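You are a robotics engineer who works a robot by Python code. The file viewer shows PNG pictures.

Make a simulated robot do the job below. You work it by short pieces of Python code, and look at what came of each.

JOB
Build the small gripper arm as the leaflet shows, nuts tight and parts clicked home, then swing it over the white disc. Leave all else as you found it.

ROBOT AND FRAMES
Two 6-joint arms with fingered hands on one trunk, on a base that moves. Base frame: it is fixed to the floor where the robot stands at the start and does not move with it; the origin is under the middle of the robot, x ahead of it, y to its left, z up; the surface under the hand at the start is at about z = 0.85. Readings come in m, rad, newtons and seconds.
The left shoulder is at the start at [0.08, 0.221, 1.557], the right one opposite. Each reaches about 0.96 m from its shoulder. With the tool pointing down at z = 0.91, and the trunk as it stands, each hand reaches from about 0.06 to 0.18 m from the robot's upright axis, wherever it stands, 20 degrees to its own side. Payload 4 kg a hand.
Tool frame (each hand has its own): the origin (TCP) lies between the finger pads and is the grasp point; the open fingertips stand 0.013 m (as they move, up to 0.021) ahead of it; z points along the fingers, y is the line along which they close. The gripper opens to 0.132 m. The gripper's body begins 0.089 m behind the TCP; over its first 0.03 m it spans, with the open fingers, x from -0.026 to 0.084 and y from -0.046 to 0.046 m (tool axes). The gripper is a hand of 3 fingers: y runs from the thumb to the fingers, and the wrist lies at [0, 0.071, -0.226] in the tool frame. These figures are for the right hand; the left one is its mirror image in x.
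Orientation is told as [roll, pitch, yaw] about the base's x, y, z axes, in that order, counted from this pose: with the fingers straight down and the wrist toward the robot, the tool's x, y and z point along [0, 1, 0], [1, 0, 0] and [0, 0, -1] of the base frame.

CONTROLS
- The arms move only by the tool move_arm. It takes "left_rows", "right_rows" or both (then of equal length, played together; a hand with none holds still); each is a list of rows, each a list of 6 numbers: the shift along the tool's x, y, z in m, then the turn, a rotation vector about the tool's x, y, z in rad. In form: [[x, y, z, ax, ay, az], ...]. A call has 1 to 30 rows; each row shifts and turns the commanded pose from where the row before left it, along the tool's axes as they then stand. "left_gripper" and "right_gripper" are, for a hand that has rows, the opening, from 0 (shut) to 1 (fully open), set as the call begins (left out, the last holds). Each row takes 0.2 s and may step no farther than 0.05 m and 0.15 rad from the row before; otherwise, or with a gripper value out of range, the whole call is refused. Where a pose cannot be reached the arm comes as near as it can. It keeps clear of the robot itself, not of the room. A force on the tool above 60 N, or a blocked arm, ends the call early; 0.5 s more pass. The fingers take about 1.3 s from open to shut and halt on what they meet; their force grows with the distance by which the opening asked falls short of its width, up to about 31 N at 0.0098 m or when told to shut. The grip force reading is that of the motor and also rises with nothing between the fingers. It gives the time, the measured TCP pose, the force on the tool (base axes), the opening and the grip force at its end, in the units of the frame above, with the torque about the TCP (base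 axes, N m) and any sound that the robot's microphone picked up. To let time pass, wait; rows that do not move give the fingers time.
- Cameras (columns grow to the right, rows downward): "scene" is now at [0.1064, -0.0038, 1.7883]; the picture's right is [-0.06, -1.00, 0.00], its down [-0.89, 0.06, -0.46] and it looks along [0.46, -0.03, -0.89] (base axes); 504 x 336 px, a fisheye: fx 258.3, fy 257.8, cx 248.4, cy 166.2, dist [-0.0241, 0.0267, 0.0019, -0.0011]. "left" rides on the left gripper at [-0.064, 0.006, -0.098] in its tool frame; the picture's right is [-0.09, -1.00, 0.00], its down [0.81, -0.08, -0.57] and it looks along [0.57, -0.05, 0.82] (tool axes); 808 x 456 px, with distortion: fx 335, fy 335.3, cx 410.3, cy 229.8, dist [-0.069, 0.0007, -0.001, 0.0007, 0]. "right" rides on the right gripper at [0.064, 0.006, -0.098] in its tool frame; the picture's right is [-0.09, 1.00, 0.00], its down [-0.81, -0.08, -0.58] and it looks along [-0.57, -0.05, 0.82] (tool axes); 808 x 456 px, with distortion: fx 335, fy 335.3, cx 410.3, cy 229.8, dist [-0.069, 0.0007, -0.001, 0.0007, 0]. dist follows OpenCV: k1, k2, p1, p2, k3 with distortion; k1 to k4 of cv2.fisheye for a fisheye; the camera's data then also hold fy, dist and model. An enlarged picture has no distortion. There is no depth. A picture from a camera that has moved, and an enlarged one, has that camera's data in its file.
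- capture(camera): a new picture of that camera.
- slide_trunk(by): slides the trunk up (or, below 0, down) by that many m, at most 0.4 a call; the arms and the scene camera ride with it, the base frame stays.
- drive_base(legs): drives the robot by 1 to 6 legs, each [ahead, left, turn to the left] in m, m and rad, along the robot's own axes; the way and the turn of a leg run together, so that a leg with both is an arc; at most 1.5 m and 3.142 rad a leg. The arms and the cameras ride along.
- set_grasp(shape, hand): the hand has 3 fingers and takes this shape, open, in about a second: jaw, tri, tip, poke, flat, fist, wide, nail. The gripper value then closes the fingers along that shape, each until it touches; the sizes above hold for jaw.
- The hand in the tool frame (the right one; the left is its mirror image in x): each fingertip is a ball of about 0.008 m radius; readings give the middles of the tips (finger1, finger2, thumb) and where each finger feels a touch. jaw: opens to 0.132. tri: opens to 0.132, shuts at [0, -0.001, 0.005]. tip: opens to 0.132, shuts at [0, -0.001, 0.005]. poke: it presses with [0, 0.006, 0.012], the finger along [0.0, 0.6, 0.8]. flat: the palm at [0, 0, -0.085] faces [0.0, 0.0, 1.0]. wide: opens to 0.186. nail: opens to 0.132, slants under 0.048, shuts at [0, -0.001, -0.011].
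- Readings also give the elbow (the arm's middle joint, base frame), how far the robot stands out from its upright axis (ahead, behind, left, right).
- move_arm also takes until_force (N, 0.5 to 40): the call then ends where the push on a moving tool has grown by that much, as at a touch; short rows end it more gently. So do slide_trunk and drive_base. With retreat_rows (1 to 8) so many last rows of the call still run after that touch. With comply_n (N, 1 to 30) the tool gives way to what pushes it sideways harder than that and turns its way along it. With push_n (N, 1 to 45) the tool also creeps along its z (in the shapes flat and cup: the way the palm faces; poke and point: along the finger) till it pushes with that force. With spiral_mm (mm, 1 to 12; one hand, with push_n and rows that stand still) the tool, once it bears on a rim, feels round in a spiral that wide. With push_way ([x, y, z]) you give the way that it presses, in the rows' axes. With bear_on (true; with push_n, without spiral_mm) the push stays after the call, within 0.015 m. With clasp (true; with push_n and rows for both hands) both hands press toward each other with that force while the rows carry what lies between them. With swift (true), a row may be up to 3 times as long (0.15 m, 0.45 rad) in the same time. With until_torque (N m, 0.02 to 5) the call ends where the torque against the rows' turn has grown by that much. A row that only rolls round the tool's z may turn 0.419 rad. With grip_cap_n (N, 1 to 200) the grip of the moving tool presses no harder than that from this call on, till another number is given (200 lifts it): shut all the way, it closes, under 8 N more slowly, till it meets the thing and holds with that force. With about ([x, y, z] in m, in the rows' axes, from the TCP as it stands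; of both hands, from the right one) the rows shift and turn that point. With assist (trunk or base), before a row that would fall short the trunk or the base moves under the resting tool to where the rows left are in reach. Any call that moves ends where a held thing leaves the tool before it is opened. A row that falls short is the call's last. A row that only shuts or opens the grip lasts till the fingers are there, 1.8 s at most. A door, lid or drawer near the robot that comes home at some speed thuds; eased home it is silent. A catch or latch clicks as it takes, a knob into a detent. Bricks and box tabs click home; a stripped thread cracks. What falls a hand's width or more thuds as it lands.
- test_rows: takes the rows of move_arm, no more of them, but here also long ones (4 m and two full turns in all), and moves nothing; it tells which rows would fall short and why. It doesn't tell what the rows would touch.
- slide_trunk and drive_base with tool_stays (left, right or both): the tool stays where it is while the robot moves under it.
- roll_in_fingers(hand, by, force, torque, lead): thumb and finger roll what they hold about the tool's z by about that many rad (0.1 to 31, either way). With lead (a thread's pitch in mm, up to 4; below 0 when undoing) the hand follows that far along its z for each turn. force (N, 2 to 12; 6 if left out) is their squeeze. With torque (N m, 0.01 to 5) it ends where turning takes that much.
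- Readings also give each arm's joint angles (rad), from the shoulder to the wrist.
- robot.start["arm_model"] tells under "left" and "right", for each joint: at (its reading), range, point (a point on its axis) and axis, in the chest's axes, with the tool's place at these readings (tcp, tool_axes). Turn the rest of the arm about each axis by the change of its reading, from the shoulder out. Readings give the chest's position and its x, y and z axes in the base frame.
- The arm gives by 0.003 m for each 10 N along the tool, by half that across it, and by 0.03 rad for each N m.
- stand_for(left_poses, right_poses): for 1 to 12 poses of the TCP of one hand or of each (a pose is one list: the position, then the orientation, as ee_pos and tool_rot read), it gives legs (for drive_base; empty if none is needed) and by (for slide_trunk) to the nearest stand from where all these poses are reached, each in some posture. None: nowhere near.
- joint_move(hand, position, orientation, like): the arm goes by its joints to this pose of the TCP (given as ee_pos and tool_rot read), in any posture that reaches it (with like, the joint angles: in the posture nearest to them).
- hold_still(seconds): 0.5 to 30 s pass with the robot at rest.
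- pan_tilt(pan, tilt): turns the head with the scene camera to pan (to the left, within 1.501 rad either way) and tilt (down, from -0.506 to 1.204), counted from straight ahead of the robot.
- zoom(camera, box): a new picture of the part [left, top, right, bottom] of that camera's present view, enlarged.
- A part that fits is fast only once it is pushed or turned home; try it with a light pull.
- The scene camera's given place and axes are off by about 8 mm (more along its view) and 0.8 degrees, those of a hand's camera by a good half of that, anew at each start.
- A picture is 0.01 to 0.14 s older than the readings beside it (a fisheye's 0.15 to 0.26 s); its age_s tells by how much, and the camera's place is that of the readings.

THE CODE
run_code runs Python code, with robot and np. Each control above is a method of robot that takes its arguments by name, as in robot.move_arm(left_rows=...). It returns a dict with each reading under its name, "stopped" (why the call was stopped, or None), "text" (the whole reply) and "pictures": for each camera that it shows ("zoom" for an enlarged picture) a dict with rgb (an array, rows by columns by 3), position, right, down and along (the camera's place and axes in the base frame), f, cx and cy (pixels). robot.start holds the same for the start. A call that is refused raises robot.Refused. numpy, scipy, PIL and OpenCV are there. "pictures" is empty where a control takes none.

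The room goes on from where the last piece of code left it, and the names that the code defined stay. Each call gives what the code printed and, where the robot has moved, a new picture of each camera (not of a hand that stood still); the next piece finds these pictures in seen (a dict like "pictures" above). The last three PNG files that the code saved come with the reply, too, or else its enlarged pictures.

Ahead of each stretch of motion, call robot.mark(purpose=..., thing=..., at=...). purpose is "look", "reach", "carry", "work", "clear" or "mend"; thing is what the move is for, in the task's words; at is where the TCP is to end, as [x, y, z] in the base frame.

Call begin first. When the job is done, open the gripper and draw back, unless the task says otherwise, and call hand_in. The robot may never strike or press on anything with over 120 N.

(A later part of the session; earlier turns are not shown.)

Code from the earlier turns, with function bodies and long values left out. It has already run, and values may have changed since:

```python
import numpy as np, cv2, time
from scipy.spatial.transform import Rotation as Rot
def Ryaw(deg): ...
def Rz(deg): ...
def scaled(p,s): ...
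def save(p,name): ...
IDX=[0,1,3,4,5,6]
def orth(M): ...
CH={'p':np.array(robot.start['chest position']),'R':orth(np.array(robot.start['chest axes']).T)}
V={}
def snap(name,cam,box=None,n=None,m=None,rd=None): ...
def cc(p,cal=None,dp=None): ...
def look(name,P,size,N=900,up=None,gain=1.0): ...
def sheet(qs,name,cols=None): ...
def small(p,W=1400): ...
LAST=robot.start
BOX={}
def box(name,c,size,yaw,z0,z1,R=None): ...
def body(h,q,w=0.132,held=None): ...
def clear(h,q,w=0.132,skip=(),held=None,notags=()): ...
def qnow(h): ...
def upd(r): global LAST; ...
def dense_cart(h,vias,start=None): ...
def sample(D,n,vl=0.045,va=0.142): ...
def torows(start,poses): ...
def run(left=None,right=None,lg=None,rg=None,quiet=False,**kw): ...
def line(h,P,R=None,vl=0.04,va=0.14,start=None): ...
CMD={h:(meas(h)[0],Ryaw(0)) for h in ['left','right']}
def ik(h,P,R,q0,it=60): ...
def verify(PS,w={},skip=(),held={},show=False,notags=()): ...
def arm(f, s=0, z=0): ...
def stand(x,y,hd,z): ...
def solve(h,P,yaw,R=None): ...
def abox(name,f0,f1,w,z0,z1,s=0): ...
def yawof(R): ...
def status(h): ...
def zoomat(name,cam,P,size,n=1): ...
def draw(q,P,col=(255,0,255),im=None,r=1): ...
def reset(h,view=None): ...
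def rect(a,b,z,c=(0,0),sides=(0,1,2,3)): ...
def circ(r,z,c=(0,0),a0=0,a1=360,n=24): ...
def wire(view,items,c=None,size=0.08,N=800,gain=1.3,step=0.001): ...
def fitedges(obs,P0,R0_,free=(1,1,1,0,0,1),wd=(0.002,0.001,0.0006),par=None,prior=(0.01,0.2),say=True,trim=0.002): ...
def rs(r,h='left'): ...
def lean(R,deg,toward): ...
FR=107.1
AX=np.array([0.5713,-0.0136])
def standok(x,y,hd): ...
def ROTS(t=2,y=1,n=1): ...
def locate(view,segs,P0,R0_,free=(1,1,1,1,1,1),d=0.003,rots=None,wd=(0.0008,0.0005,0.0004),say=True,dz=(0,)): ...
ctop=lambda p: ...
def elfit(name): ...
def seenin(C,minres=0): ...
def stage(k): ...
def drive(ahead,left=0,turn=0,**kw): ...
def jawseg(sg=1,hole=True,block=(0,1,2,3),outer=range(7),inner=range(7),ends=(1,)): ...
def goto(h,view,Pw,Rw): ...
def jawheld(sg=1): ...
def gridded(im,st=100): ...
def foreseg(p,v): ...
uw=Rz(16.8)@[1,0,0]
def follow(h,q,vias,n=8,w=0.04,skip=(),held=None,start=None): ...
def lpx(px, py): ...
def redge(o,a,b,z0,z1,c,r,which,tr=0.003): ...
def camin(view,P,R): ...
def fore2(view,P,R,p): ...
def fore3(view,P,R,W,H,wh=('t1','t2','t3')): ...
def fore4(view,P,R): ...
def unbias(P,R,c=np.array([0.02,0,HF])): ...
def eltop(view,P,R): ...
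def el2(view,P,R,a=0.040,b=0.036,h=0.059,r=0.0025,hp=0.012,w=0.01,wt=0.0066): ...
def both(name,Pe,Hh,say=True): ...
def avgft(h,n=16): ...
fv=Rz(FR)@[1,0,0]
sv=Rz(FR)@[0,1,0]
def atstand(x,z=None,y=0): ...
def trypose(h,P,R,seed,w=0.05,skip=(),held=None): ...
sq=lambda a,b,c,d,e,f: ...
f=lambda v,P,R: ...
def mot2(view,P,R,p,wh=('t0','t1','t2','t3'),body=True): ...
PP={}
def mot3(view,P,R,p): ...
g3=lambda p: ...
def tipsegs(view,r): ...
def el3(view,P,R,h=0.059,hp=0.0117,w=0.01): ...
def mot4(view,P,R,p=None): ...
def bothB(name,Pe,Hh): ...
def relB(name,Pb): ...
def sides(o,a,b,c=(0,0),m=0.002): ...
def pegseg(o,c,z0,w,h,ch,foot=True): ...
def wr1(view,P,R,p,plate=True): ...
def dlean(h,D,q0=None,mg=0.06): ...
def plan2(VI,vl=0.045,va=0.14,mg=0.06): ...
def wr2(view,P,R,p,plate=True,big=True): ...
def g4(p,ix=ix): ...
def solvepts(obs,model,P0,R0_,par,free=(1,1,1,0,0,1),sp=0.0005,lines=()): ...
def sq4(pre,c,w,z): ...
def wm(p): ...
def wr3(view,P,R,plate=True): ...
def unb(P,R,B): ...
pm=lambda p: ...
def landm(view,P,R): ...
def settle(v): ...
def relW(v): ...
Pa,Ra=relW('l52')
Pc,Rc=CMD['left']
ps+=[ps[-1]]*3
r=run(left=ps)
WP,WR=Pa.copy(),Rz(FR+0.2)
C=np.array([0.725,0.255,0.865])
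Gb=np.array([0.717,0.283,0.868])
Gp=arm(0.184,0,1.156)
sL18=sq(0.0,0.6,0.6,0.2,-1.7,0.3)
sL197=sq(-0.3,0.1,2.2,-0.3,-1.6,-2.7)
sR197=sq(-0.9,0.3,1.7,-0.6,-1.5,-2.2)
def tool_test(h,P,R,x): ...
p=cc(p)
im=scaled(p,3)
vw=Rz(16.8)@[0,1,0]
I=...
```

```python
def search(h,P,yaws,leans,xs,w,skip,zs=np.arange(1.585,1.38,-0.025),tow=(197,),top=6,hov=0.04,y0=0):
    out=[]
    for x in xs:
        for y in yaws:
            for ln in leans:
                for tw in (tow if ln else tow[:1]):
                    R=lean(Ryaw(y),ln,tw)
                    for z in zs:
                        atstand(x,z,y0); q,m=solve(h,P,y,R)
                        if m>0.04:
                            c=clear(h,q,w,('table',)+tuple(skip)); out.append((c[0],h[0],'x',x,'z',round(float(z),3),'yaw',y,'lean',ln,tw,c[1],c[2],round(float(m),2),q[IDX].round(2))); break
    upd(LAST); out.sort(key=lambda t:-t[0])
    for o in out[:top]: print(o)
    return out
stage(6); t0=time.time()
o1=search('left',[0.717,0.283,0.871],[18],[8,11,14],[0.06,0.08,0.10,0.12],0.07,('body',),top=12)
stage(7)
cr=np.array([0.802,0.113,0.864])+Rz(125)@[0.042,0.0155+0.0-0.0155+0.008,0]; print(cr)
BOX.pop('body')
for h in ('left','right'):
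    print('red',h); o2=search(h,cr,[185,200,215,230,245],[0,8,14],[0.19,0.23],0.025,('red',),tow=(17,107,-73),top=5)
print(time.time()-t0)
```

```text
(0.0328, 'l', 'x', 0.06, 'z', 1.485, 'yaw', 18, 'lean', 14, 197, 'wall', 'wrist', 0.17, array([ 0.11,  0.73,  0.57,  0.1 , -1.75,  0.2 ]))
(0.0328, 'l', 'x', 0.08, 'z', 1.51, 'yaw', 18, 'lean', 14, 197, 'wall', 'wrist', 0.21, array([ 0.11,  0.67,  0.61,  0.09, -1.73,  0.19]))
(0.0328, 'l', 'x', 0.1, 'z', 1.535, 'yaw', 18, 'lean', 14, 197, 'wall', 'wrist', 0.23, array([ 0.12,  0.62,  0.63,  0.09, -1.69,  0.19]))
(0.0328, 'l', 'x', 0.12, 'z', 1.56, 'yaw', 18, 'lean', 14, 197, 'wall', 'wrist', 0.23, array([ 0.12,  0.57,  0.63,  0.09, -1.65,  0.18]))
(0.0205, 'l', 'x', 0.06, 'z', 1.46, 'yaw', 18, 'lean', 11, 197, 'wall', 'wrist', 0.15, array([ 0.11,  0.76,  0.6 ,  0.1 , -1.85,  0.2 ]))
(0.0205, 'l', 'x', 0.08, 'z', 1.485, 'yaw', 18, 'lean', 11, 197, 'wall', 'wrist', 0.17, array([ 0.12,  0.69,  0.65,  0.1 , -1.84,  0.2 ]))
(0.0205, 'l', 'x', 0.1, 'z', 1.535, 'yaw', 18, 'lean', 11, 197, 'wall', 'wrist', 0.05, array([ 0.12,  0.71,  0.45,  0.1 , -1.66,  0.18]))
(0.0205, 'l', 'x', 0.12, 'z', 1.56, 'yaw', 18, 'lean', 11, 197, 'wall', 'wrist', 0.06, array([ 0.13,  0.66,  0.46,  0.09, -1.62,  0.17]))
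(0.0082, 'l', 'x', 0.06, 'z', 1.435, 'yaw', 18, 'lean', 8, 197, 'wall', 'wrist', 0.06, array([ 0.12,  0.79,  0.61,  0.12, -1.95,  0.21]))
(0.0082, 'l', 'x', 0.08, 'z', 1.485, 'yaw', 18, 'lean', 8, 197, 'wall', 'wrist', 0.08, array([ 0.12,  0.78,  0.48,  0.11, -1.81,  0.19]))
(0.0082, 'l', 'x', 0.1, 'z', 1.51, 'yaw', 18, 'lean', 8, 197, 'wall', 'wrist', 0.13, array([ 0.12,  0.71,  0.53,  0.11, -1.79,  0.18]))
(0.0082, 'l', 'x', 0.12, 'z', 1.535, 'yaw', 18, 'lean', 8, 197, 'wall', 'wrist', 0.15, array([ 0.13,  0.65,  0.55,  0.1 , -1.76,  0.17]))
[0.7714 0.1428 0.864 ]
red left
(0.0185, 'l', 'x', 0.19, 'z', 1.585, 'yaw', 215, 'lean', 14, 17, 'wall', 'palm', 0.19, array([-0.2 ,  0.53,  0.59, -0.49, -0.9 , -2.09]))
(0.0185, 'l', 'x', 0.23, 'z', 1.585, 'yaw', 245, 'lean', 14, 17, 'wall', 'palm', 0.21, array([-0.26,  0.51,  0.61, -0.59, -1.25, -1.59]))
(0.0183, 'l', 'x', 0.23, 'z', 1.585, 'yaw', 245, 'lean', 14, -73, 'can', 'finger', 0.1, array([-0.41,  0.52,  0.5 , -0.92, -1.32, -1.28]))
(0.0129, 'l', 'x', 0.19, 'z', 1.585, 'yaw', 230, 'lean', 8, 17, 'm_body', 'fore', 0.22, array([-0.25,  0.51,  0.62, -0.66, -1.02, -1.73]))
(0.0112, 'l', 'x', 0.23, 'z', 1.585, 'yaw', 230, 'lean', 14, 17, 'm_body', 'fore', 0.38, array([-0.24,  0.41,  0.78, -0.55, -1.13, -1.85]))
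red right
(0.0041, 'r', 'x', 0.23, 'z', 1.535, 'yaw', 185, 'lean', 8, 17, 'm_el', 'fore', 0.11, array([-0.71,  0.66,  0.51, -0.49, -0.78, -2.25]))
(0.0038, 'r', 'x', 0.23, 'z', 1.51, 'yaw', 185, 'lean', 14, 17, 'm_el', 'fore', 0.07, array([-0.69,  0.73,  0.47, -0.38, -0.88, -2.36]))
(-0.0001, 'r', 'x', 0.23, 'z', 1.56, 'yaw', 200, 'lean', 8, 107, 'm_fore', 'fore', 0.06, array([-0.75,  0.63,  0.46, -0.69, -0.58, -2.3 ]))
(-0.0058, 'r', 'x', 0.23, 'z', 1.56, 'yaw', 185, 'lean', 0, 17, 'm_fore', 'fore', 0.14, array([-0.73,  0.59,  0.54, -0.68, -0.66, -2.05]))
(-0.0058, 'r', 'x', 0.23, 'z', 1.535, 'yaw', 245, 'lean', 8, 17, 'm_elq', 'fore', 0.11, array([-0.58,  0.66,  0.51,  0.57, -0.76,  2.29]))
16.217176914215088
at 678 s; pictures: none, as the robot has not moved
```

```python
for h,ys in (('left',[-170,-150,-130,-110,-90,-70,-50,150,170]),('right',[-170,-150,-130,-110,-90,70,90,110,130,150,170])):
    print('can',h); o3=search(h,[0.819,0.053,0.89],ys,[0,8,15],[0.23],0.055,('can','red'),tow=(197,107,-73),top=6)
stage(6); box('body',(0.725,0.255),(0.115,0.05),-72,0.85,0.882)
```

```text
can left
(0.0372, 'l', 'x', 0.23, 'z', 1.56, 'yaw', -50, 'lean', 15, 197, 'wall', 'tip', 0.08, array([-0.45,  0.67,  0.48, -0.42, -1.63, -0.26]))
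(0.0337, 'l', 'x', 0.23, 'z', 1.56, 'yaw', -90, 'lean', 8, 197, 'm_wrq', 'elbow', 0.2, array([-0.48,  0.59,  0.6 , -0.7 , -1.51, -0.88]))
(0.0324, 'l', 'x', 0.23, 'z', 1.56, 'yaw', -70, 'lean', 15, 197, 'm_el', 'fore', 0.18, array([-0.48,  0.6 ,  0.58, -0.61, -1.6 , -0.53]))
(0.0312, 'l', 'x', 0.23, 'z', 1.585, 'yaw', -110, 'lean', 8, 197, 'm_el', 'fore', 0.19, array([-0.49,  0.55,  0.59, -0.83, -1.29, -1.08]))
(0.0288, 'l', 'x', 0.23, 'z', 1.585, 'yaw', -90, 'lean', 15, 197, 'm_el', 'fore', 0.07, array([-0.51,  0.6 ,  0.47, -0.79, -1.4 , -0.69]))
(0.0267, 'l', 'x', 0.23, 'z', 1.585, 'yaw', -110, 'lean', 8, 107, 'wall', 'palm', 0.3, array([-0.4 ,  0.51,  0.7 , -0.63, -1.24, -1.26]))
can right
(0.0201, 'r', 'x', 0.23, 'z', 1.56, 'yaw', 130, 'lean', 8, -73, 'm_elq', 'fore', 0.1, array([-0.55,  0.67,  0.5 , -0.63, -1.12, -1.43]))
(0.0194, 'r', 'x', 0.23, 'z', 1.535, 'yaw', 110, 'lean', 15, -73, 'wall', 'wrist', 0.15, array([-0.5 ,  0.69,  0.55, -0.45, -1.33, -1.28]))
(0.018, 'r', 'x', 0.23, 'z', 1.585, 'yaw', 150, 'lean', 8, -73, 'm_el', 'fore', 0.12, array([-0.54,  0.61,  0.52, -0.64, -0.85, -1.68]))
(0.0159, 'r', 'x', 0.23, 'z', 1.535, 'yaw', 70, 'lean', 15, 197, 'm_elq', 'fore', 0.1, array([-0.59,  0.71,  0.5 , -0.46, -1.57, -0.47]))
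(0.0147, 'r', 'x', 0.23, 'z', 1.56, 'yaw', 130, 'lean', 15, -73, 'm_elq', 'fore', 0.21, array([-0.5 ,  0.61,  0.61, -0.49, -1.09, -1.53]))
(0.0142, 'r', 'x', 0.23, 'z', 1.51, 'yaw', 110, 'lean', 0, 197, 'm_elq', 'fore', 0.06, array([-0.6 ,  0.76,  0.46, -0.68, -1.47, -1.16]))
at 678 s; pictures: none, as the robot has not moved
```

```python
def stage(k):
    for n in [n for n in BOX if n.startswith('m_')]: del BOX[n]
    abox('m_sh',-0.031,0.031,0.048,0.89,0.969);abox('m_motA',-0.076,-0.036,0.04,0.89,0.964);abox('m_col',-0.034,0.022,0.036,0.966,1.104)
    abox('m_elp',-0.078,0.052,0.036,1.104,1.115);abox('m_el',-0.036,0.006,0.046,1.104,1.165);abox('m_elq',-0.021,-0.01,0.011,1.15,1.177)
    abox('m_fore',0.012,0.075,0.032,1.114,1.153);abox('m_fore1',0.075,0.1,0.03,1.114,1.15);abox('m_fore2',0.1,0.163,0.03,1.114,1.145);abox('m_motB',-0.076,-0.042,0.032,1.114,1.157)
    abox('m_wr',0.132,0.163,0.03,1.126,1.162);abox('m_wrq',0.142,0.153,0.01,1.15,1.174);abox('m_wr2',0.16,0.2,0.028,1.126,1.154)
    if k>=7: abox('m_body',0.168,0.2,0.05,1.135,1.167);abox('m_body2',0.2,0.232,0.05,1.135,1.16);abox('m_body3',0.232,0.285,0.045,1.135,1.16,s=-0.005)
    if k>=8: abox('m_can',0.238,0.276,0.038,1.135,1.205)
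def search2(h,P,Rs,S,w,skip,zs=np.arange(1.585,1.44,-0.025),top=6,held=None):
    out=[]
    for s_ in S:
        for nm,R in Rs:
            for z in zs:
                stand(*s_,z); q,m=solve(h,P,yawof(R),R)
                if m>0.04:
                    c=clear(h,q,w,('table',)+tuple(skip),held); out.append((c[0],h[0],s_,round(float(z),3),nm,c[1],c[2],round(float(m),2),q[IDX].round(2))); break
    upd(LAST); out.sort(key=lambda t:-t[0])
    for o in out[:top]: print(o)
    return out
for y in (-0.2,-0.1,-0.05,0,0.04,0.08):
    print(y,[(hd,max([round(x,2) for x in np.arange(0.1,0.4,0.01) if standok(x,y,hd)>0.005] or [0])) for hd in (-15,0,10,17,30)])
```

```text
-0.2 [(-15, np.float64(0.27)), (0, np.float64(0.3)), (10, np.float64(0.32)), (17, np.float64(0.33)), (30, np.float64(0.31))]
-0.1 [(-15, np.float64(0.24)), (0, np.float64(0.27)), (10, np.float64(0.29)), (17, np.float64(0.3)), (30, np.float64(0.27))]
-0.05 [(-15, np.float64(0.22)), (0, np.float64(0.25)), (10, np.float64(0.27)), (17, np.float64(0.28)), (30, np.float64(0.26))]
0 [(-15, np.float64(0.21)), (0, np.float64(0.24)), (10, np.float64(0.26)), (17, np.float64(0.27)), (30, np.float64(0.24))]
0.04 [(-15, 0), (0, 0), (10, 0), (17, np.float64(0.26)), (30, 0)]
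0.08 [(-15, 0), (0, 0), (10, 0), (17, 0), (30, 0)]
at 678 s; pictures: none, as the robot has not moved
```

```python
stage(7); BOX.pop('body',None)
S=[(0.19,0,0),(0.23,0,0),(0.24,-0.05,0),(0.26,-0.1,0),(0.29,-0.2,0),(0.25,0,10),(0.26,0,17),(0.28,-0.1,10),(0.25,0.04,17),(0.15,0,0),(0.17,0,0)]
Rs=[((y,ln,tw),lean(Ryaw(y),ln,tw)) for y in (200,215,230,245) for ln,tw in ((0,0),(7,17),(12,17),(8,107),(8,-73),(12,60),(12,-30))]
t0=time.time(); o=search2('left',cr,Rs,S,0.022,('red',),top=14); print(time.time()-t0)
for s_ in S: print(max([t for t in o if t[2]==s_],default=None,key=lambda t:t[0]))
stage(6); box('body',(0.725,0.255),(0.115,0.05),-72,0.85,0.882)
```

```text
(0.0272, 'l', (0.25, 0, 10), 1.585, (230, 12, -30), 'can', 'finger', 0.12, array([-0.51,  0.55,  0.52, -0.77, -1.12, -1.64]))
(0.0244, 'l', (0.25, 0.04, 17), 1.585, (200, 12, -30), 'm_body', 'fore', 0.04, array([-0.65,  0.6 ,  0.44, -0.67, -0.79, -2.08]))
(0.0224, 'l', (0.19, 0, 0), 1.585, (230, 12, 17), 'wall', 'palm', 0.08, array([-0.23,  0.58,  0.48, -0.61, -1.  , -1.76]))
(0.0224, 'l', (0.19, 0, 0), 1.56, (245, 12, 17), 'wall', 'palm', 0.13, array([-0.24,  0.6 ,  0.53, -0.61, -1.23, -1.58]))
(0.0224, 'l', (0.25, 0, 10), 1.585, (245, 12, 17), 'wall', 'palm', 0.05, array([-0.44,  0.6 ,  0.45, -0.63, -1.17, -1.51]))
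(0.0224, 'l', (0.26, 0, 17), 1.585, (230, 12, 17), 'wall', 'palm', 0.08, array([-0.55,  0.59,  0.48, -0.61, -1.01, -1.74]))
(0.0224, 'l', (0.26, 0, 17), 1.56, (245, 12, 17), 'wall', 'palm', 0.12, array([-0.56,  0.61,  0.52, -0.61, -1.23, -1.56]))
(0.0224, 'l', (0.25, 0.04, 17), 1.56, (230, 12, 17), 'wall', 'palm', 0.1, array([-0.62,  0.62,  0.5 , -0.59, -1.09, -1.72]))
(0.0204, 'l', (0.17, 0, 0), 1.56, (245, 7, 17), 'm_body', 'fore', 0.09, array([-0.25,  0.62,  0.49, -0.68, -1.17, -1.49]))
(0.0202, 'l', (0.23, 0, 0), 1.585, (245, 12, 17), 'm_body', 'fore', 0.29, array([-0.26,  0.46,  0.69, -0.61, -1.25, -1.58]))
(0.0192, 'l', (0.23, 0, 0), 1.585, (245, 12, -30), 'can', 'finger', 0.12, array([-0.33,  0.54,  0.52, -0.77, -1.28, -1.44]))
(0.0187, 'l', (0.25, 0.04, 17), 1.535, (245, 12, 17), 'm_body', 'fore', 0.11, array([-0.62,  0.66,  0.51, -0.59, -1.3 , -1.53]))
(0.0183, 'l', (0.26, 0, 17), 1.585, (215, 12, -30), 'm_wrq', 'fore', 0.13, array([-0.6 ,  0.54,  0.53, -0.73, -0.95, -1.89]))
(0.0177, 'l', (0.25, 0, 10), 1.56, (245, 12, -30), 'm_wrq', 'fore', 0.15, array([-0.51,  0.57,  0.55, -0.76, -1.33, -1.48]))
13.57889986038208
(0.0224, 'l', (0.19, 0, 0), 1.585, (230, 12, 17), 'wall', 'palm', 0.08, array([-0.23,  0.58,  0.48, -0.61, -1.  , -1.76]))
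(0.0202, 'l', (0.23, 0, 0), 1.585, (245, 12, 17), 'm_body', 'fore', 0.29, array([-0.26,  0.46,  0.69, -0.61, -1.25, -1.58]))
(0.0076, 'l', (0.24, -0.05, 0), 1.585, (245, 12, -30), 'm_wrq', 'fore', 0.34, array([-0.24,  0.41,  0.74, -0.78, -1.29, -1.56]))
(-0.002, 'l', (0.26, -0.1, 0), 1.585, (245, 12, -30), 'm_fore1', 'fore', 0.52, array([-0.14,  0.29,  0.92, -0.78, -1.28, -1.68]))
(-0.0131, 'l', (0.29, -0.2, 0), 1.585, (245, 12, 17), 'm_fore', 'fore', 0.69, array([ 0.17,  0.19,  1.09, -0.59, -1.13, -2.02]))
(0.0272, 'l', (0.25, 0, 10), 1.585, (230, 12, -30), 'can', 'finger', 0.12, array([-0.51,  0.55,  0.52, -0.77, -1.12, -1.64]))
(0.0224, 'l', (0.26, 0, 17), 1.585, (230, 12, 17), 'wall', 'palm', 0.08, array([-0.55,  0.59,  0.48, -0.61, -1.01, -1.74]))
(0.0077, 'l', (0.28, -0.1, 10), 1.585, (245, 12, -30), 'm_fore', 'fore', 0.4, array([-0.33,  0.37,  0.8 , -0.79, -1.26, -1.64]))
(0.0244, 'l', (0.25, 0.04, 17), 1.585, (200, 12, -30), 'm_body', 'fore', 0.04, array([-0.65,  0.6 ,  0.44, -0.67, -0.79, -2.08]))
(0.015, 'l', (0.15, 0, 0), 1.56, (215, 12, 17), 'm_body', 'fore', 0.08, array([-0.19,  0.64,  0.48, -0.52, -0.87, -2.07]))
(0.0204, 'l', (0.17, 0, 0), 1.56, (245, 7, 17), 'm_body', 'fore', 0.09, array([-0.25,  0.62,  0.49, -0.68, -1.17, -1.49]))
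at 678 s; pictures: none, as the robot has not moved
```

```python
snap('s9','scene',box=[110,80,280,280],n=3,m=3)
def armover(v,h,N=1500):
    rd=V[v]['rd'];keep=dict(CH);CH['p']=np.array(rd['chest position']);CH['R']=orth(np.array(rd['chest axes']).T)
    L=body(h,np.array(rd[h+'_joint angles']),rd[h+'_width']);CH.update(keep);p=cc(v);im=p['rgb'].copy()
    for c,r_,tag in L:
        if tag in('tip','finger','upper'):continue
        d=(c-p['position']);D=np.linalg.norm(d);d/=D;a=np.cross(d,[0,0,1]);a/=np.linalg.norm(a);b=np.cross(d,a);th=np.linspace(0,2*np.pi,90)
        im=draw(p,c+r_*(np.outer(np.cos(th),a)+np.outer(np.sin(th),b)),(255,255,0) if tag=='fore' else (255,0,255),im,2)
    return small({'rgb':im},N)
save(armover('s9','left',1100),'a.png')
```

```text
at 678 s; pictures: a.png
```

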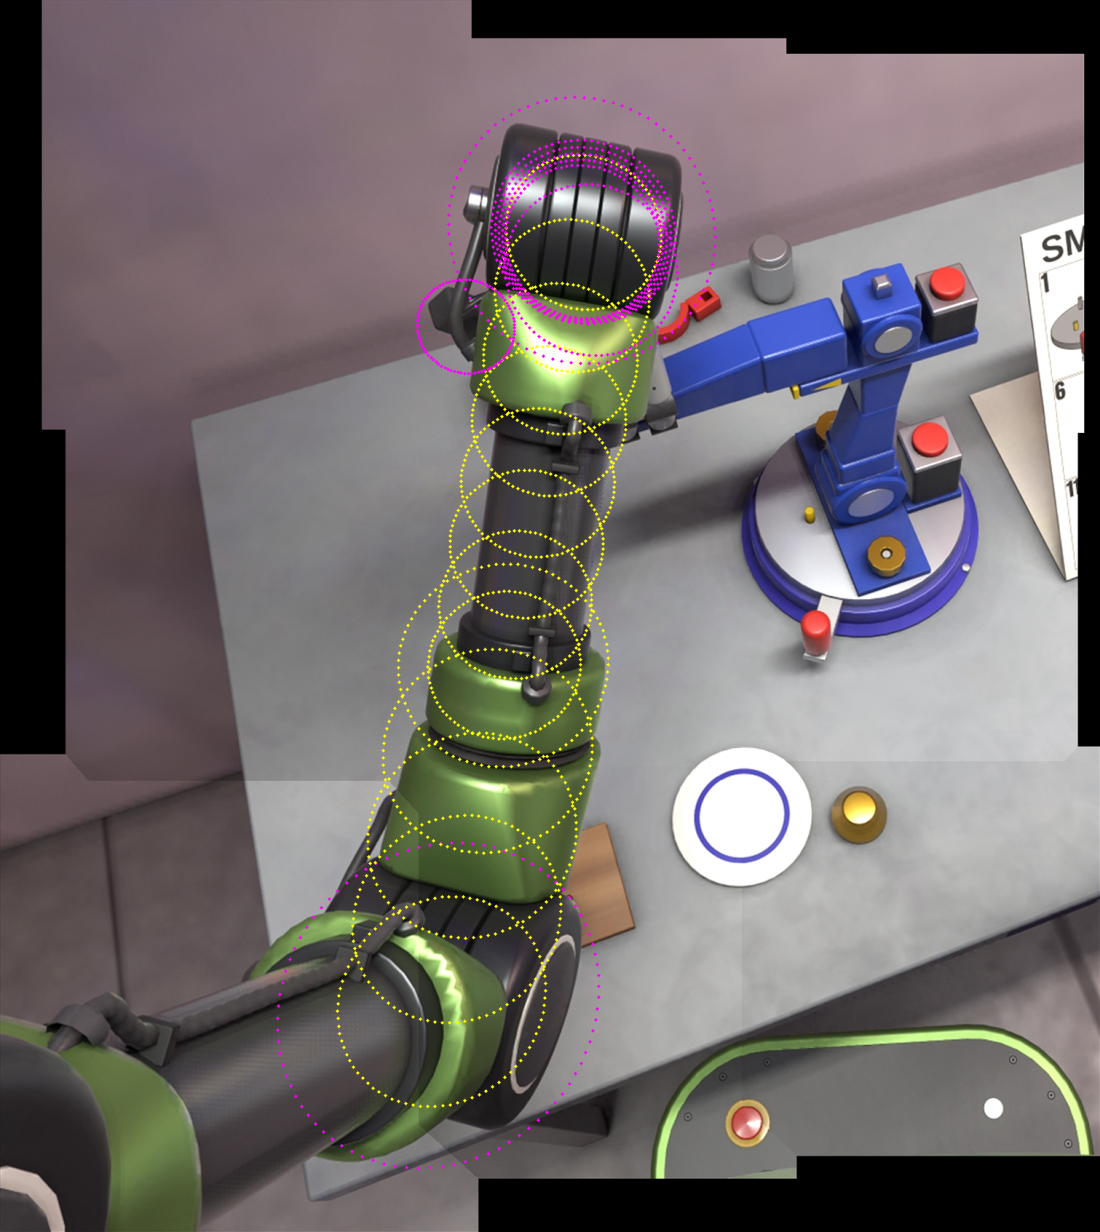

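```python
def emu(h,vias,dx,dz=0,mg=0.05):
    VI=[(np.array(P)-[dx,0,dz],R) for P,R in vias]; D=dlean(h,dense_cart(h,VI),mg=mg); ps=sample(D,30)
    print(dx,dz,robot.test_rows(**{h+'_rows':torows(CMD[h],ps)})['text'].split('fingertips at')[0][:330])
    q=qnow(h)
    for P,R in ps: q,ok,m=ik(h,P,R,q)
    print('   ',q[IDX].round(2))
Gp=arm(0.1837,0,1.136+0.022)
for dx,dz in ((0.118,0),(0.098,0),(0.098,-0.03),(0.08,0)):
    emu('left',[(Gp+[0,0,0.035],Ryaw(197)),(Gp+sv*0.04+[0,0,0.035],Ryaw(197)),(Gp+sv*0.07+fv*0.04+[0,0,0.035],Ryaw(-140))],dx,dz)
for dx,dz in ((0.118,0),(0.098,0),(0.098,-0.03)):
    emu('left',[([0.6,0.3,1.15],Ryaw(-110)),([0.65,0.3,1.0],Ryaw(-30)),([0.717,0.283,0.871],lean(Ryaw(18),11,197))],dx,dz)
```

```text
0.118 0 left hand would fall short: row 17, 18, 19, 21, 24 (row 17: joint 3 at its end (1 is at the shoulder); short by 0.013 m and 0.0 rad; no clear posture reaches the last pose from here; it does with the base -0.071 m ahead and 0.071 to the left; it does with the tool turned by [0.262, -0.017, 0.0] rad about the base axes; with assi
    [-0.43 -0.24  2.66 -0.69 -1.96 -2.43]
0.098 0 left hand would fall short: row 18, 19, 21, 30 (row 18: joint 3 at its end (1 is at the shoulder); short by 0.008 m and 0.017 rad; no clear posture reaches the last pose from here; it does with the base -0.071 m ahead and 0.071 to the left; it does with the tool turned by [0.262, -0.017, 0.0] rad about the base axes; with assist
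    [-0.39 -0.18  2.61 -0.67 -1.96 -2.46]
0.098 -0.03 left hand would fall short: row 17, 18, 19, 20, 21, 23, 25, 30 (row 17: joint 3 at its end (1 is at the shoulder); short by 0.012 m and 0.0 rad; no clear posture reaches the last pose from here; it does with the base -0.071 m ahead and 0.071 to the left; it does with the tool turned by [0.524, -0.052, 0.052] rad about the base a
    [-0.45 -0.16  2.69 -0.76 -1.96 -2.47]
0.08 0 every row is in reach
left 
    [-0.36 -0.12  2.56 -0.65 -1.96 -2.48]
0.118 0 every row is in reach
left 
    [ 0.13  0.65  0.48  0.09 -1.64  0.16]
0.098 0 left hand would fall short: row 29 (row 29: the arm is stretched; short by 0.006 m and 0.017 rad; the last pose is in reach with the trunk moved by -0.05 m; with assist the robot looks for a place from which the rows are in reach)
left 
    [ 0.13  0.77  0.33  0.09 -1.54  0.16]
0.098 -0.03 every row is in reach
left 
    [ 0.13  0.68  0.53  0.09 -1.71  0.18]
at 678 s; pictures: scene
```

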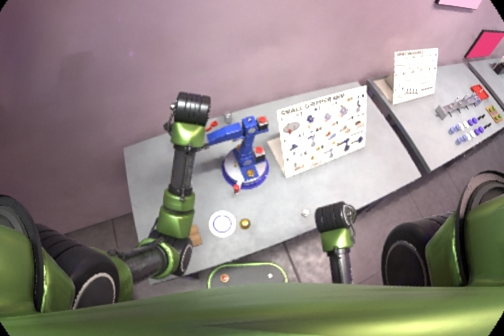

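```python
Pc,Rc=CMD['left']; P0_=Pc-[0,0,0.002]-fv*0.0008
robot.mark(purpose='clear',thing='orange wrist',at=[float(P0_[0]),float(P0_[1]),float(P0_[2]+0.052)])
up_=line('left',P0_+[0,0,0.052],Rc,vl=0.025,start=(P0_,Rc))
r=run(left=[(P0_,Rc)]*3+up_,lg=0.068/0.132)
snap('l53','left',box=[300,0,560,400],n=1,m=3); settle('l53')
Pw_,Rw_=locate('l53',wr3('l53',WP,WR),WP,WR,free=(1,1,1,0,0,1),d=0.0024); print((Rz(-FR)@(Pw_-np.r_[AX,0])*1000).round(2),(Rz(-FR)@(WP-np.r_[AX,0])*1000).round(2))
save(wire('l53',[(wr3('l53',Pw_,Rw_),Pw_,Rw_)],size=0.1,N=900),'a.png')
if r['left_ee_pos'][2]>1.195 and r['left_finger_force']<2:
    robot.mark(purpose='reach',thing='grey gripper body',at=[0.717,0.283,0.871])
    r=drive(0.118); reset('left'); reset('right')
```

```text
t=679.5 stopped: None {'right_touch': [[0.0116, 0.0079, 0.0037], [-0.0114, 0.009, 0.0045], [0.0004, -0.0099, 0.0033]], "left joints allow a turn about the tool's z of": [0.349, -0.698]}
  left [0.5268 0.1273 1.1989] [   0.     -0.46 -162.38] err mm [-0.4  0.3 -0.8] F [0.0, 0.3, 0.1] M [0.0, -0.02, 0.0] w 0.0672 grip 0.0 q [-0.29  0.26  2.12 -0.37 -1.76 -2.73] chest z 1.5583
fit [0.5263 0.1266 1.1284] rpy [  0.     0.   107.48] par [] rms mm 0.09
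[ 147.18    1.76 1128.41] [ 148.01    0.55 1126.88]
base [ 0.0027 -0.0037 -0.004 ] -> [0.1201 0.0017 0.    ] stands out [0.601, 0.29, 0.31, 0.343] None
t=681.7 stopped: None {'right_touch': [[0.011, 0.0077, 0.004], [-0.0117, 0.0084, 0.0031], [0.0004, -0.01, 0.0025]]}
  left [0.6442 0.127  1.1996] [  -0.06   -0.29 -162.61] err mm [ 0.1 -7.5 -0.1] F [0.0, -0.1, -0.7] M [0.03, -0.04, -0.01] w 0.0673 grip 0.0 q [-0.29  0.26  2.12 -0.37 -1.76 -2.73] chest z 1.5592
  right [ 0.3818 -0.2815  0.9906] [ -0.29   0.11 109.95] err mm [ 1.5 -6.6  0.6] F [0.0, 0.0, -0.8] M [0.0, -0.01, -0.02] w 0.0157 grip 31.0 q [-0.04 -0.62  2.26 -0.67 -1.42 -1.85] chest z 1.5592
at 682 s; pictures: scene, right, left, a.png
```

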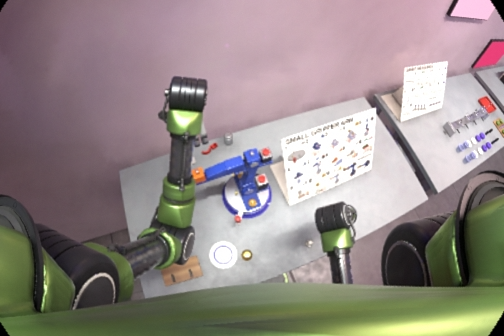

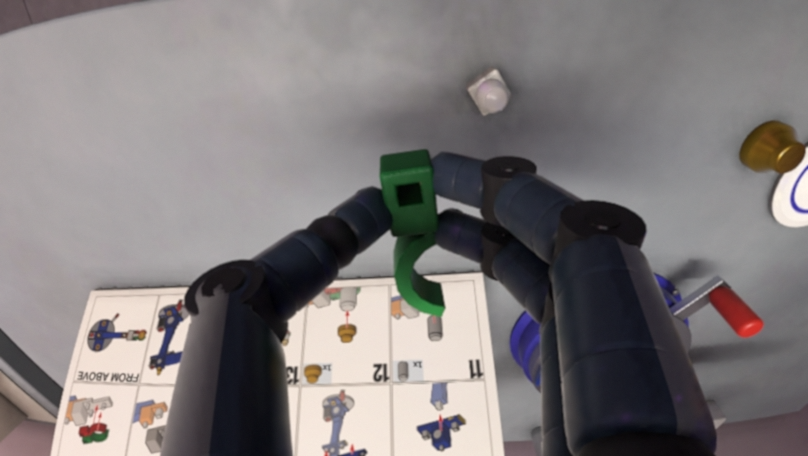

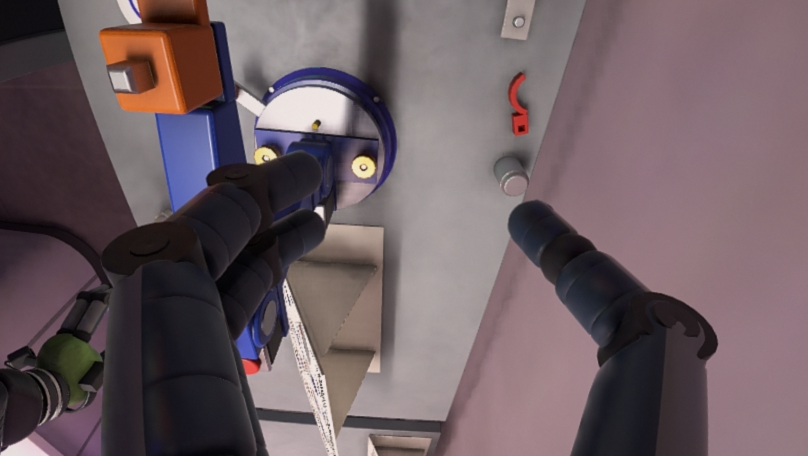

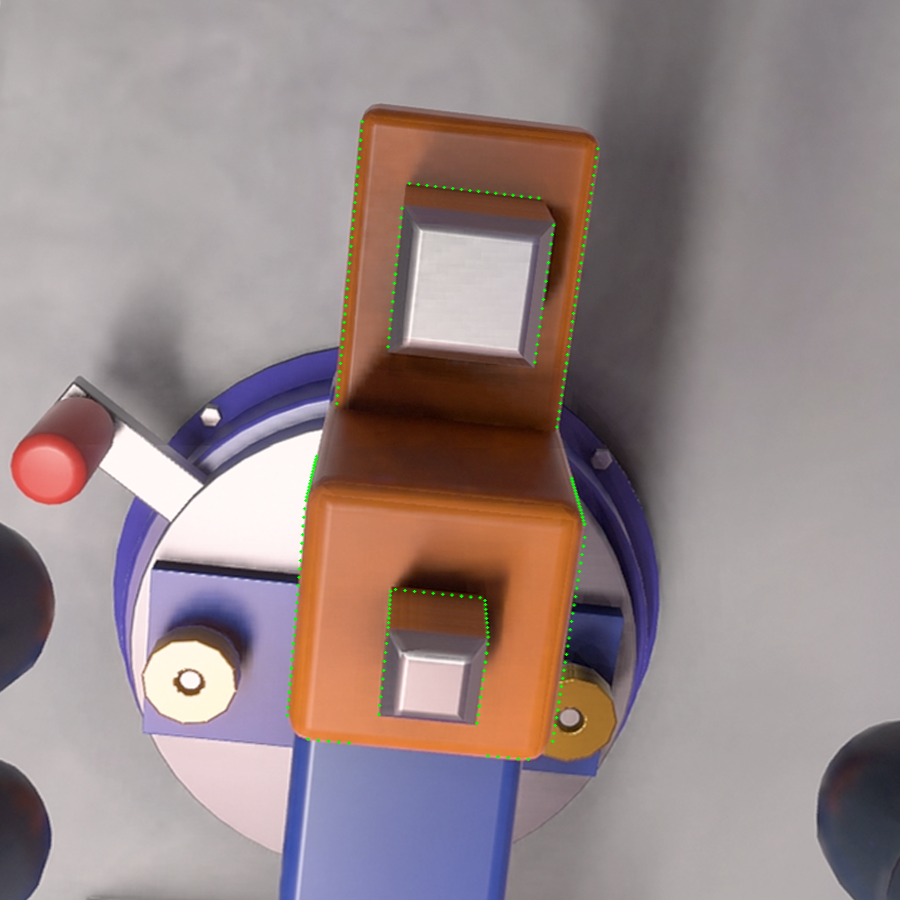

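```python
zoomat('r23','right',[0.357,-0.233,0.86],0.05); settle('r23')
snap('l54','left',box=[420,0,640,220],n=1,m=2); settle('l54')
def bod1(view,P,R,p):
    a,b,H,xj,sj,t,hj=p;o=camin(view,P,R);vis=sides(o,a,b)
    S=redge(o,a,b,0,H,(0,0),0.002,['t%d'%k for k in range(4) if k not in vis])
    S+=[(s[0]+(s[1]-s[0])*0.35,s[1]) for s in redge(o,a,b,0,H,(0,0),0.002,['v%d'%k for k in range(4) if (k in vis)!=((k-1)%4 in vis)])]
    for sg in(1,-1):S+=pegseg(o,(xj,sg*sj),t,0.008,hj,0.002)
    return S
pD=np.array([0.031,0.050,0.031,0.0305,0.0155,0.007,0.014]); PD=np.array([0.717,0.283,0.848]); RD=Rz(-72)
ex=lambda:circ(0.006,0.007,(0.0728,0))+rect(0.047,0.027,0.007,(0.0675,0))+rect(0.028,0.05,0.007,(0.03,0))
for v in ('l0','l23'):
    P_,R_=locate(v,bod1(v,PD,RD,pD),PD,RD,free=(1,1,0,0,0,1),d=0.005,rots=ROTS(0,2)); PP[v]=(P_,R_)
sheet([wire(v,[(bod1(v,*PP[v],pD)+ex(),*PP[v])],size=0.13,N=800) for v in ('l0','l23')],'a.png')
PD,RD=PP['l0']; yw=Rot.from_matrix(RD).as_euler('xyz',degrees=True)[2]+90; Gb=PD+[0,0,0.023]; Rb_=lean(Ryaw(yw),11,yw+180)
VI={'left':[([0.645,0.20,1.16],Ryaw(-120)),([0.66,0.27,1.04],Ryaw(-50)),(Gb+[-0.015,0,0.08],lean(Ryaw(5),12,197)),(Gb+[0,0,0.045],Rb_)]}
PS=plan2(VI,mg=0.05); verify(PS,w={'left':0.068},skip=('table',),show=True)
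```

```text
fit [0.7131 0.287  0.848 ] rpy [  0.     0.   -74.13] par [] rms mm 0.06
fit [0.7116 0.2876 0.848 ] rpy [  0.     0.   -73.15] par [] rms mm 0.07
0 [0.6441 0.1303 1.198 ] [  -0.   -0. -161.] [-0.28  0.26  2.1  -0.38 -1.75 -2.72] True 0.26 (0.055, 'm_wr', 'tip')
1 [0.6441 0.1393 1.1949] [  -0.   -0. -156.] [-0.27  0.26  2.09 -0.42 -1.76 -2.67] True 0.25 (0.0551, 'm_wr', 'tip')
2 [0.6442 0.1532 1.1893] [  -0.   -0. -149.] [-0.26  0.25  2.08 -0.48 -1.78 -2.59] True 0.23 (0.0561, 'm_wr', 'tip')
3 [0.6444 0.1671 1.1825] [  -0.   -0. -141.] [-0.24  0.25  2.06 -0.55 -1.8  -2.5 ] True 0.21 (0.0583, 'm_wr', 'tip')
4 [0.6446 0.18   1.175 ] [  -0.   -0. -134.] [-0.22  0.25  2.03 -0.6  -1.82 -2.41] True 0.18 (0.0613, 'm_wr', 'tip')
5 [0.6448 0.1918 1.1668] [  -0.   -0. -126.] [-0.2   0.25  2.   -0.65 -1.85 -2.31] True 0.15 (0.0649, 'm_wr', 'tip')
6 [0.6451 0.2022 1.158 ] [   0.    0. -118.] [-0.19  0.25  1.97 -0.7  -1.89 -2.22] True 0.12 (0.0688, 'm_wr', 'tip')
7 [0.6456 0.212  1.1477] [   0.    0. -111.] [-0.17  0.26  1.92 -0.74 -1.92 -2.12] True 0.09 (0.073, 'm_wr', 'finger')
8 [0.6465 0.2215 1.1359] [   0.    0. -103.] [-0.15  0.26  1.88 -0.76 -1.95 -2.01] True 0.05 (0.0784, 'm_wr', 'finger')
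9 [0.6477 0.23   1.124 ] [  3.   1. -96.] [-0.15  0.24  1.86 -0.79 -1.96 -1.88] True 0.05 (0.0756, 'm_wr2', 'cam')
10 [0.649  0.2379 1.1116] [  6.   2. -89.] [-0.14  0.22  1.85 -0.81 -1.96 -1.74] True 0.05 (0.0602, 'm_wr2', 'cam')
11 [0.6506 0.2453 1.0988] [ 10.   2. -82.] [-0.13  0.2   1.83 -0.82 -1.96 -1.59] True 0.05 (0.0461, 'm_wr2', 'cam')
12 [0.6523 0.252  1.0858] [ 13.   0. -75.] [-0.12  0.18  1.82 -0.8  -1.96 -1.44] True 0.05 (0.0353, 'm_wr2', 'cam')
13 [0.6543 0.2582 1.0725] [ 16.  -2. -68.] [-0.1   0.16  1.8  -0.77 -1.96 -1.29] True 0.05 (0.0305, 'm_wr2', 'cam')
14 [0.6564 0.2636 1.0593] [ 18.  -5. -62.] [-0.08  0.15  1.78 -0.72 -1.96 -1.14] True 0.05 (0.0308, 'm_wr2', 'cam')
15 [0.6587 0.2681 1.0465] [ 19.  -9. -55.] [-0.06  0.14  1.76 -0.66 -1.96 -1.  ] True 0.05 (0.0327, 'm_wr2', 'cam')
16 [0.6613 0.2716 1.0343] [ 19. -13. -49.] [-0.03  0.13  1.73 -0.59 -1.96 -0.86] True 0.05 (0.0377, 'm_wr2', 'cam')
17 [0.6646 0.2751 1.0231] [ 18. -17. -42.] [-0.    0.14  1.7  -0.5  -1.96 -0.74] True 0.05 (0.0465, 'm_wr2', 'cam')
18 [0.6687 0.2783 1.0124] [ 16. -20. -35.] [ 0.03  0.15  1.66 -0.41 -1.96 -0.63] True 0.05 (0.0552, 'm_wr2', 'fore')
19 [0.6737 0.2813 1.0018] [ 13. -23. -27.] [ 0.06  0.17  1.62 -0.33 -1.96 -0.51] True 0.05 (0.056, 'm_wr2', 'fore')
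20 [0.6793 0.2838 0.9905] [  9. -24. -18.] [ 0.08  0.19  1.56 -0.24 -1.96 -0.39] True 0.05 (0.0542, 'm_wr2', 'fore')
21 [0.6855 0.2856 0.9782] [  6. -24. -10.] [ 0.1   0.23  1.48 -0.17 -1.96 -0.26] True 0.05 (0.0518, 'm_wr2', 'fore')
22 [0.6921 0.2867 0.9645] [  4. -22.  -2.] [ 0.11  0.28  1.37 -0.11 -1.96 -0.13] True 0.05 (0.0496, 'm_wr2', 'fore')
23 [0.6987 0.287  0.9497] [  3. -18.   5.] [ 0.11  0.35  1.23 -0.05 -1.96 -0.01] True 0.05 (0.0471, 'm_wr2', 'fore')
24 [0.705  0.287  0.9351] [  2. -13.  10.] [ 0.12  0.45  1.03  0.01 -1.95  0.07] True 0.05 (0.0374, 'body', 'tip')
25 [0.7109 0.287  0.9213] [  0. -11.  14.] [ 0.13  0.51  0.88  0.05 -1.9   0.13] True 0.11 (0.0243, 'body', 'tip')
26 [0.7131 0.287  0.916 ] [ -0. -11.  16.] [ 0.14  0.53  0.84  0.07 -1.87  0.14] True 0.14 (0.0188, 'body', 'tip')
left 27 rows; joint margin 0.05, largest joint step 0.20 bad [] clearance (0.0188, 'body', 'tip', 26) end q [ 0.14  0.53  0.84  0.07 -1.87  0.14]
arm to arm 0.2769 [(np.float64(0.0161), np.float64(0.1344))]
every row is in reach
at 682 s; pictures: scene, a.png
```

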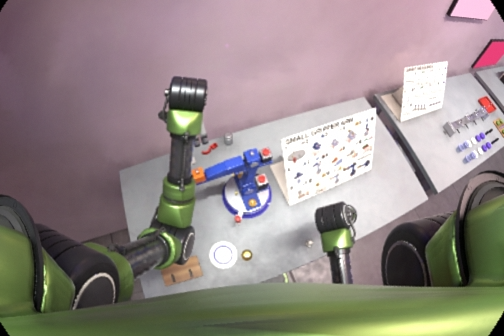

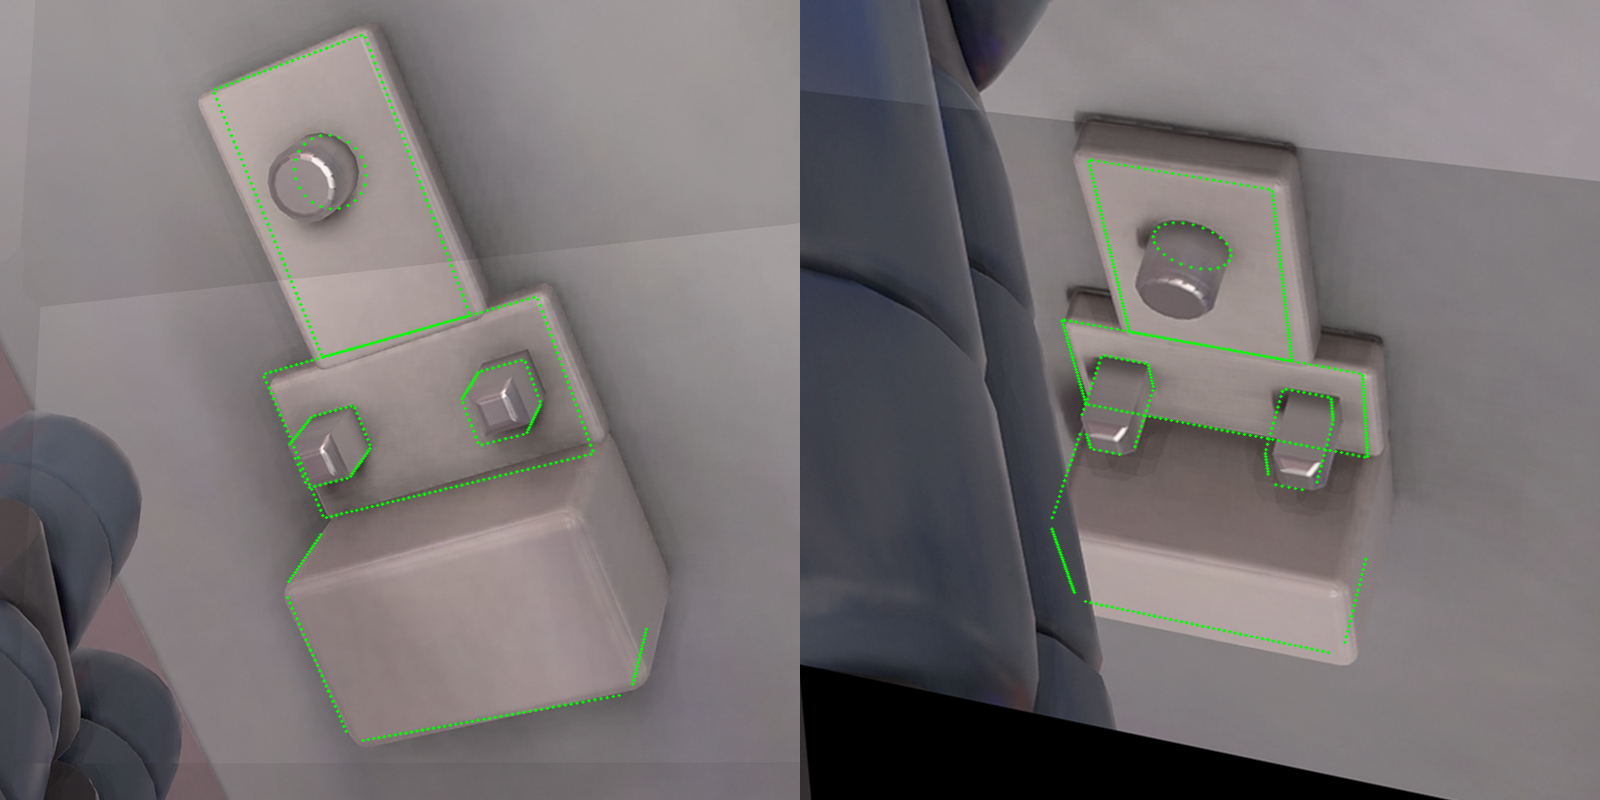

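```python
yw=16.8; Gb=np.array([0.7122,0.2868,0.872]); Rb_=lean(Ryaw(yw),11,yw+180)
VI={'left':[([0.655,0.215,1.16],Ryaw(-120)),([0.675,0.29,1.04],Ryaw(-50)),(Gb+[-0.012,0.004,0.08],lean(Ryaw(5),12,197)),(Gb+[0,0,0.045],Rb_)]}
PS=plan2(VI,mg=0.05); verify(PS,w={'left':0.072},skip=('table',))
r=run(lg=0.072/0.132,**PS)
snap('l55','left',box=[290,0,600,300],n=1,m=2); settle('l55'); status('left')
q6=look('l55',Gb+Rz(-73)@[0.02,0,-0.005],0.095,1200,gain=1.2); save(gridded(q6['rgb']),'a.png')
```

```text
left 27 rows; joint margin 0.05, largest joint step 0.20 bad [] clearance (0.0212, 'body', 'tip', 26) end q [ 0.14  0.52  0.85  0.08 -1.88  0.16]
arm to arm 0.2771 [(np.float64(0.0184), np.float64(0.1347))]
every row is in reach
t=687.5 stopped: None {'right_touch': [[0.0107, 0.008, 0.0037], [-0.0123, 0.0082, 0.0038], [0.0, -0.0095, 0.0028]], "left joints allow a turn about the tool's z of": [3.142, -2.793]}
  left [0.7133 0.2879 0.9167] [  0.17 -11.    17.02] err mm [ 1.1  1.1 -0.3] F [-0.4, 0.2, 0.6] M [-0.01, 0.02, 0.01] w 0.0705 grip 0.0 q [ 0.14  0.5   0.89  0.08 -1.89  0.17] chest z 1.5582
left cam tcp [0.7132 0.2881 0.9163] [  0.11 -11.02  16.96] | read [0.7133 0.2879 0.9167] [  0.17 -11.    17.02] | cmd [0.7122 0.2868 0.917 ] [  0.  -11.   16.8] | cam-cmd [ 1.   1.3 -0.7] read-cmd [ 1.1  1.1 -0.3]
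at 687 s; pictures: scene, left, a.png
```

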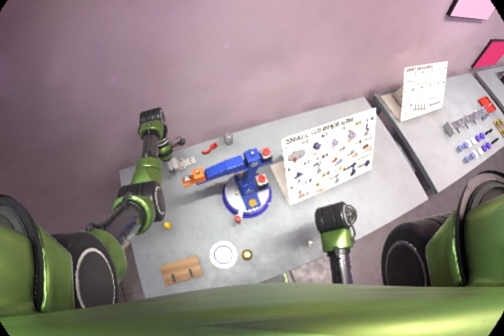

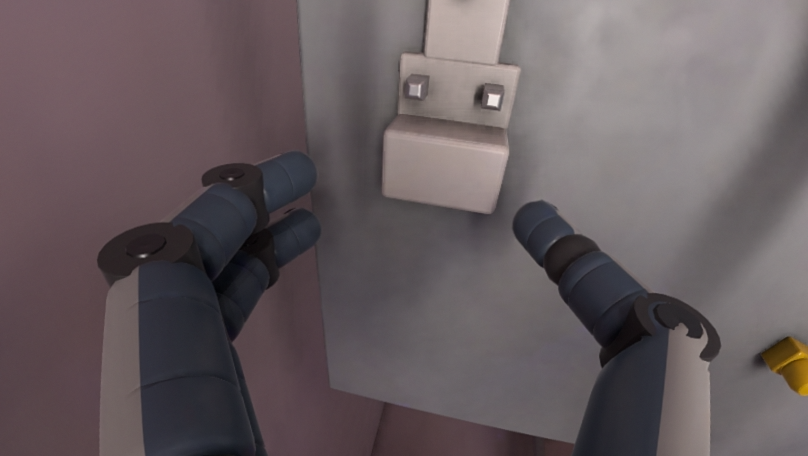

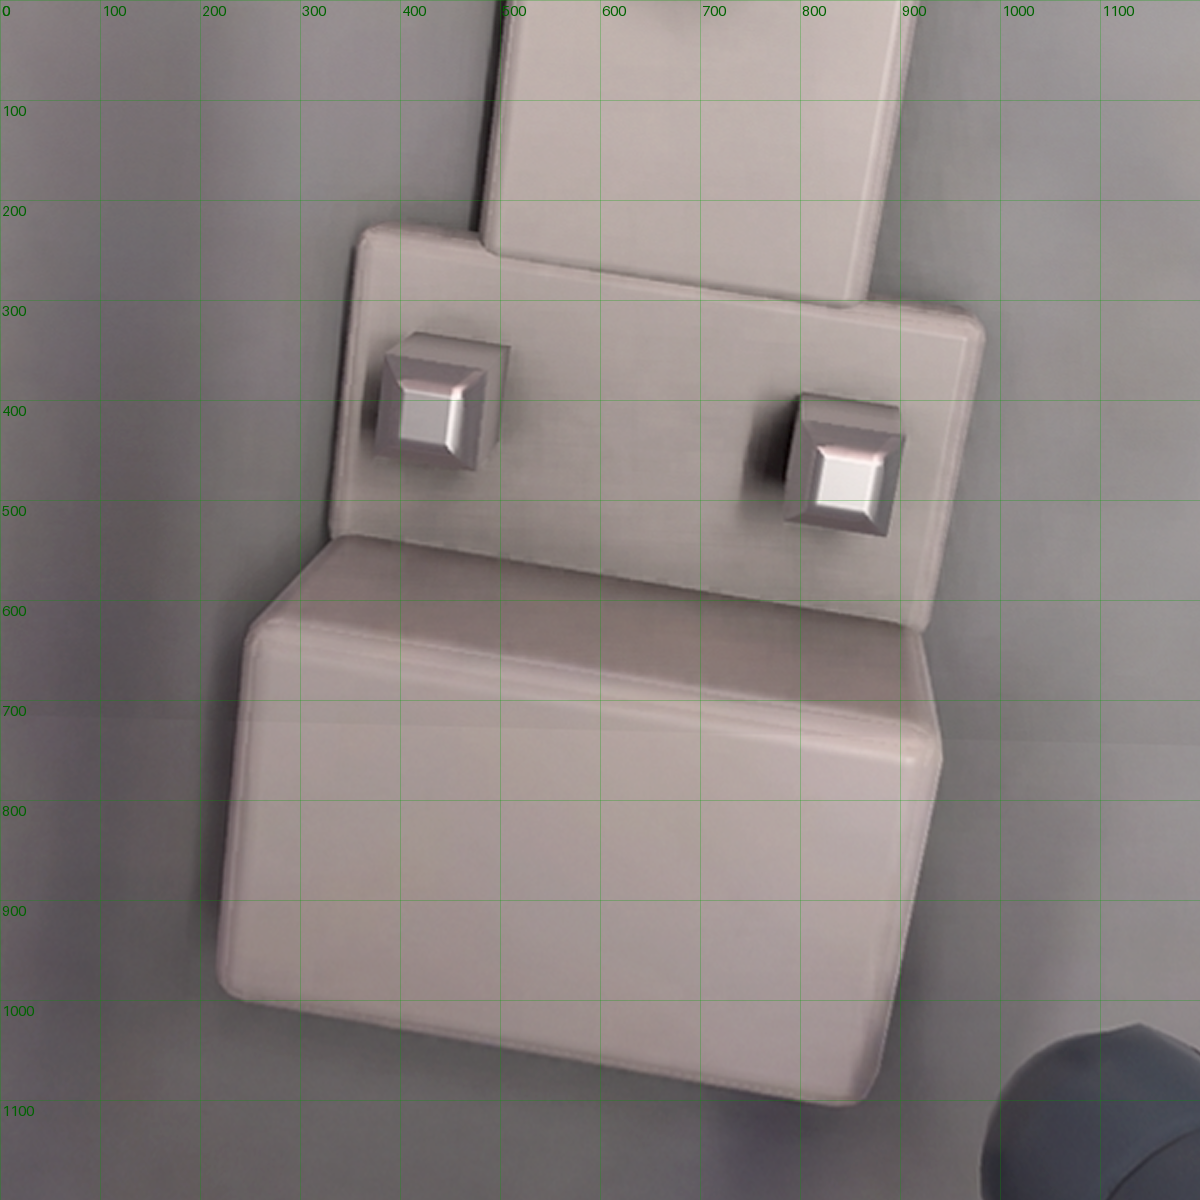

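```python
def jm(p):
    sj,hs,w=p
    return {**sq4('Lf',(0,sj),w,0),**sq4('Ls',(0,sj),w,hs),**sq4('Rf',(0,-sj),w,0),**sq4('Rs',(0,-sj),w,hs)}
O55=[(q6,n,uv) for n,uv in dict(LfFL=(414,332),LfFR=(511,347),LfBR=(497,443),LsFL=(386,356),LsFR=(485,370),LsBR=(475,470),LsBL=(375,454),RfFL=(802,393),RfFR=(898,407),RsFL=(803,420),RsFR=(905,435),RsBR=(887,536),RsBL=(785,519)).items()]
PJ,RJ,pj,_=solvepts(O55,jm,Gb+Rz(-73)@[0.0305,0,0.855-0.872],Rz(-73),[0.016,0.011,0.008],free=(1,1,0,0,0,1),sp=1e-6)
def bod2(view,P,R,p):
    """about the middle between the two jaw pegs' feet"""
    a,b,H,xj=p;o=camin(view,P,R);S=redge(o,a,b,-0.007,H,(-xj,0),0.002,['t1','t2','t3'])
    return S+[(s[0]+(s[1]-s[0])*0.45,s[1]) for s in redge(o,a,b,-0.007,H,(-xj,0),0.002,['v0','v1'])]+[((-xj+a/2,-0.02,0),(-xj+a/2,0.02,0))]
pD=np.array([0.031,0.052,0.024,0.031])
_,_,p_=fitedges([('l55',lambda p:bod2('l55',PJ,RJ,p))],PJ,RJ,free=(0,)*6,par=pD,wd=(0.002,0.0012,0.0008,0.0005),trim=0.001); pD=p_
w1=wire('l55',[(bod2('l55',PJ,RJ,pD),PJ,RJ)],size=0.08,N=800)
save(w1,'a.png'); print(PJ+RJ@[-pD[3],0,0])
```

```text
pose [0.721  0.2553 0.855 ] [  0.     0.   -71.61] par [16.26 11.51  7.97] sd [0.04 0.07 2.28 0.05 0.37 0.07] views {'l55': array([0., 0., 0.])} res px 2.3
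fit [0.721  0.2553 0.855 ] rpy [  0.     0.   -71.61] par [31.55 51.91 26.9  29.85] rms mm 0.02
[0.7116 0.2836 0.855 ]
at 687 s; pictures: a.png
```

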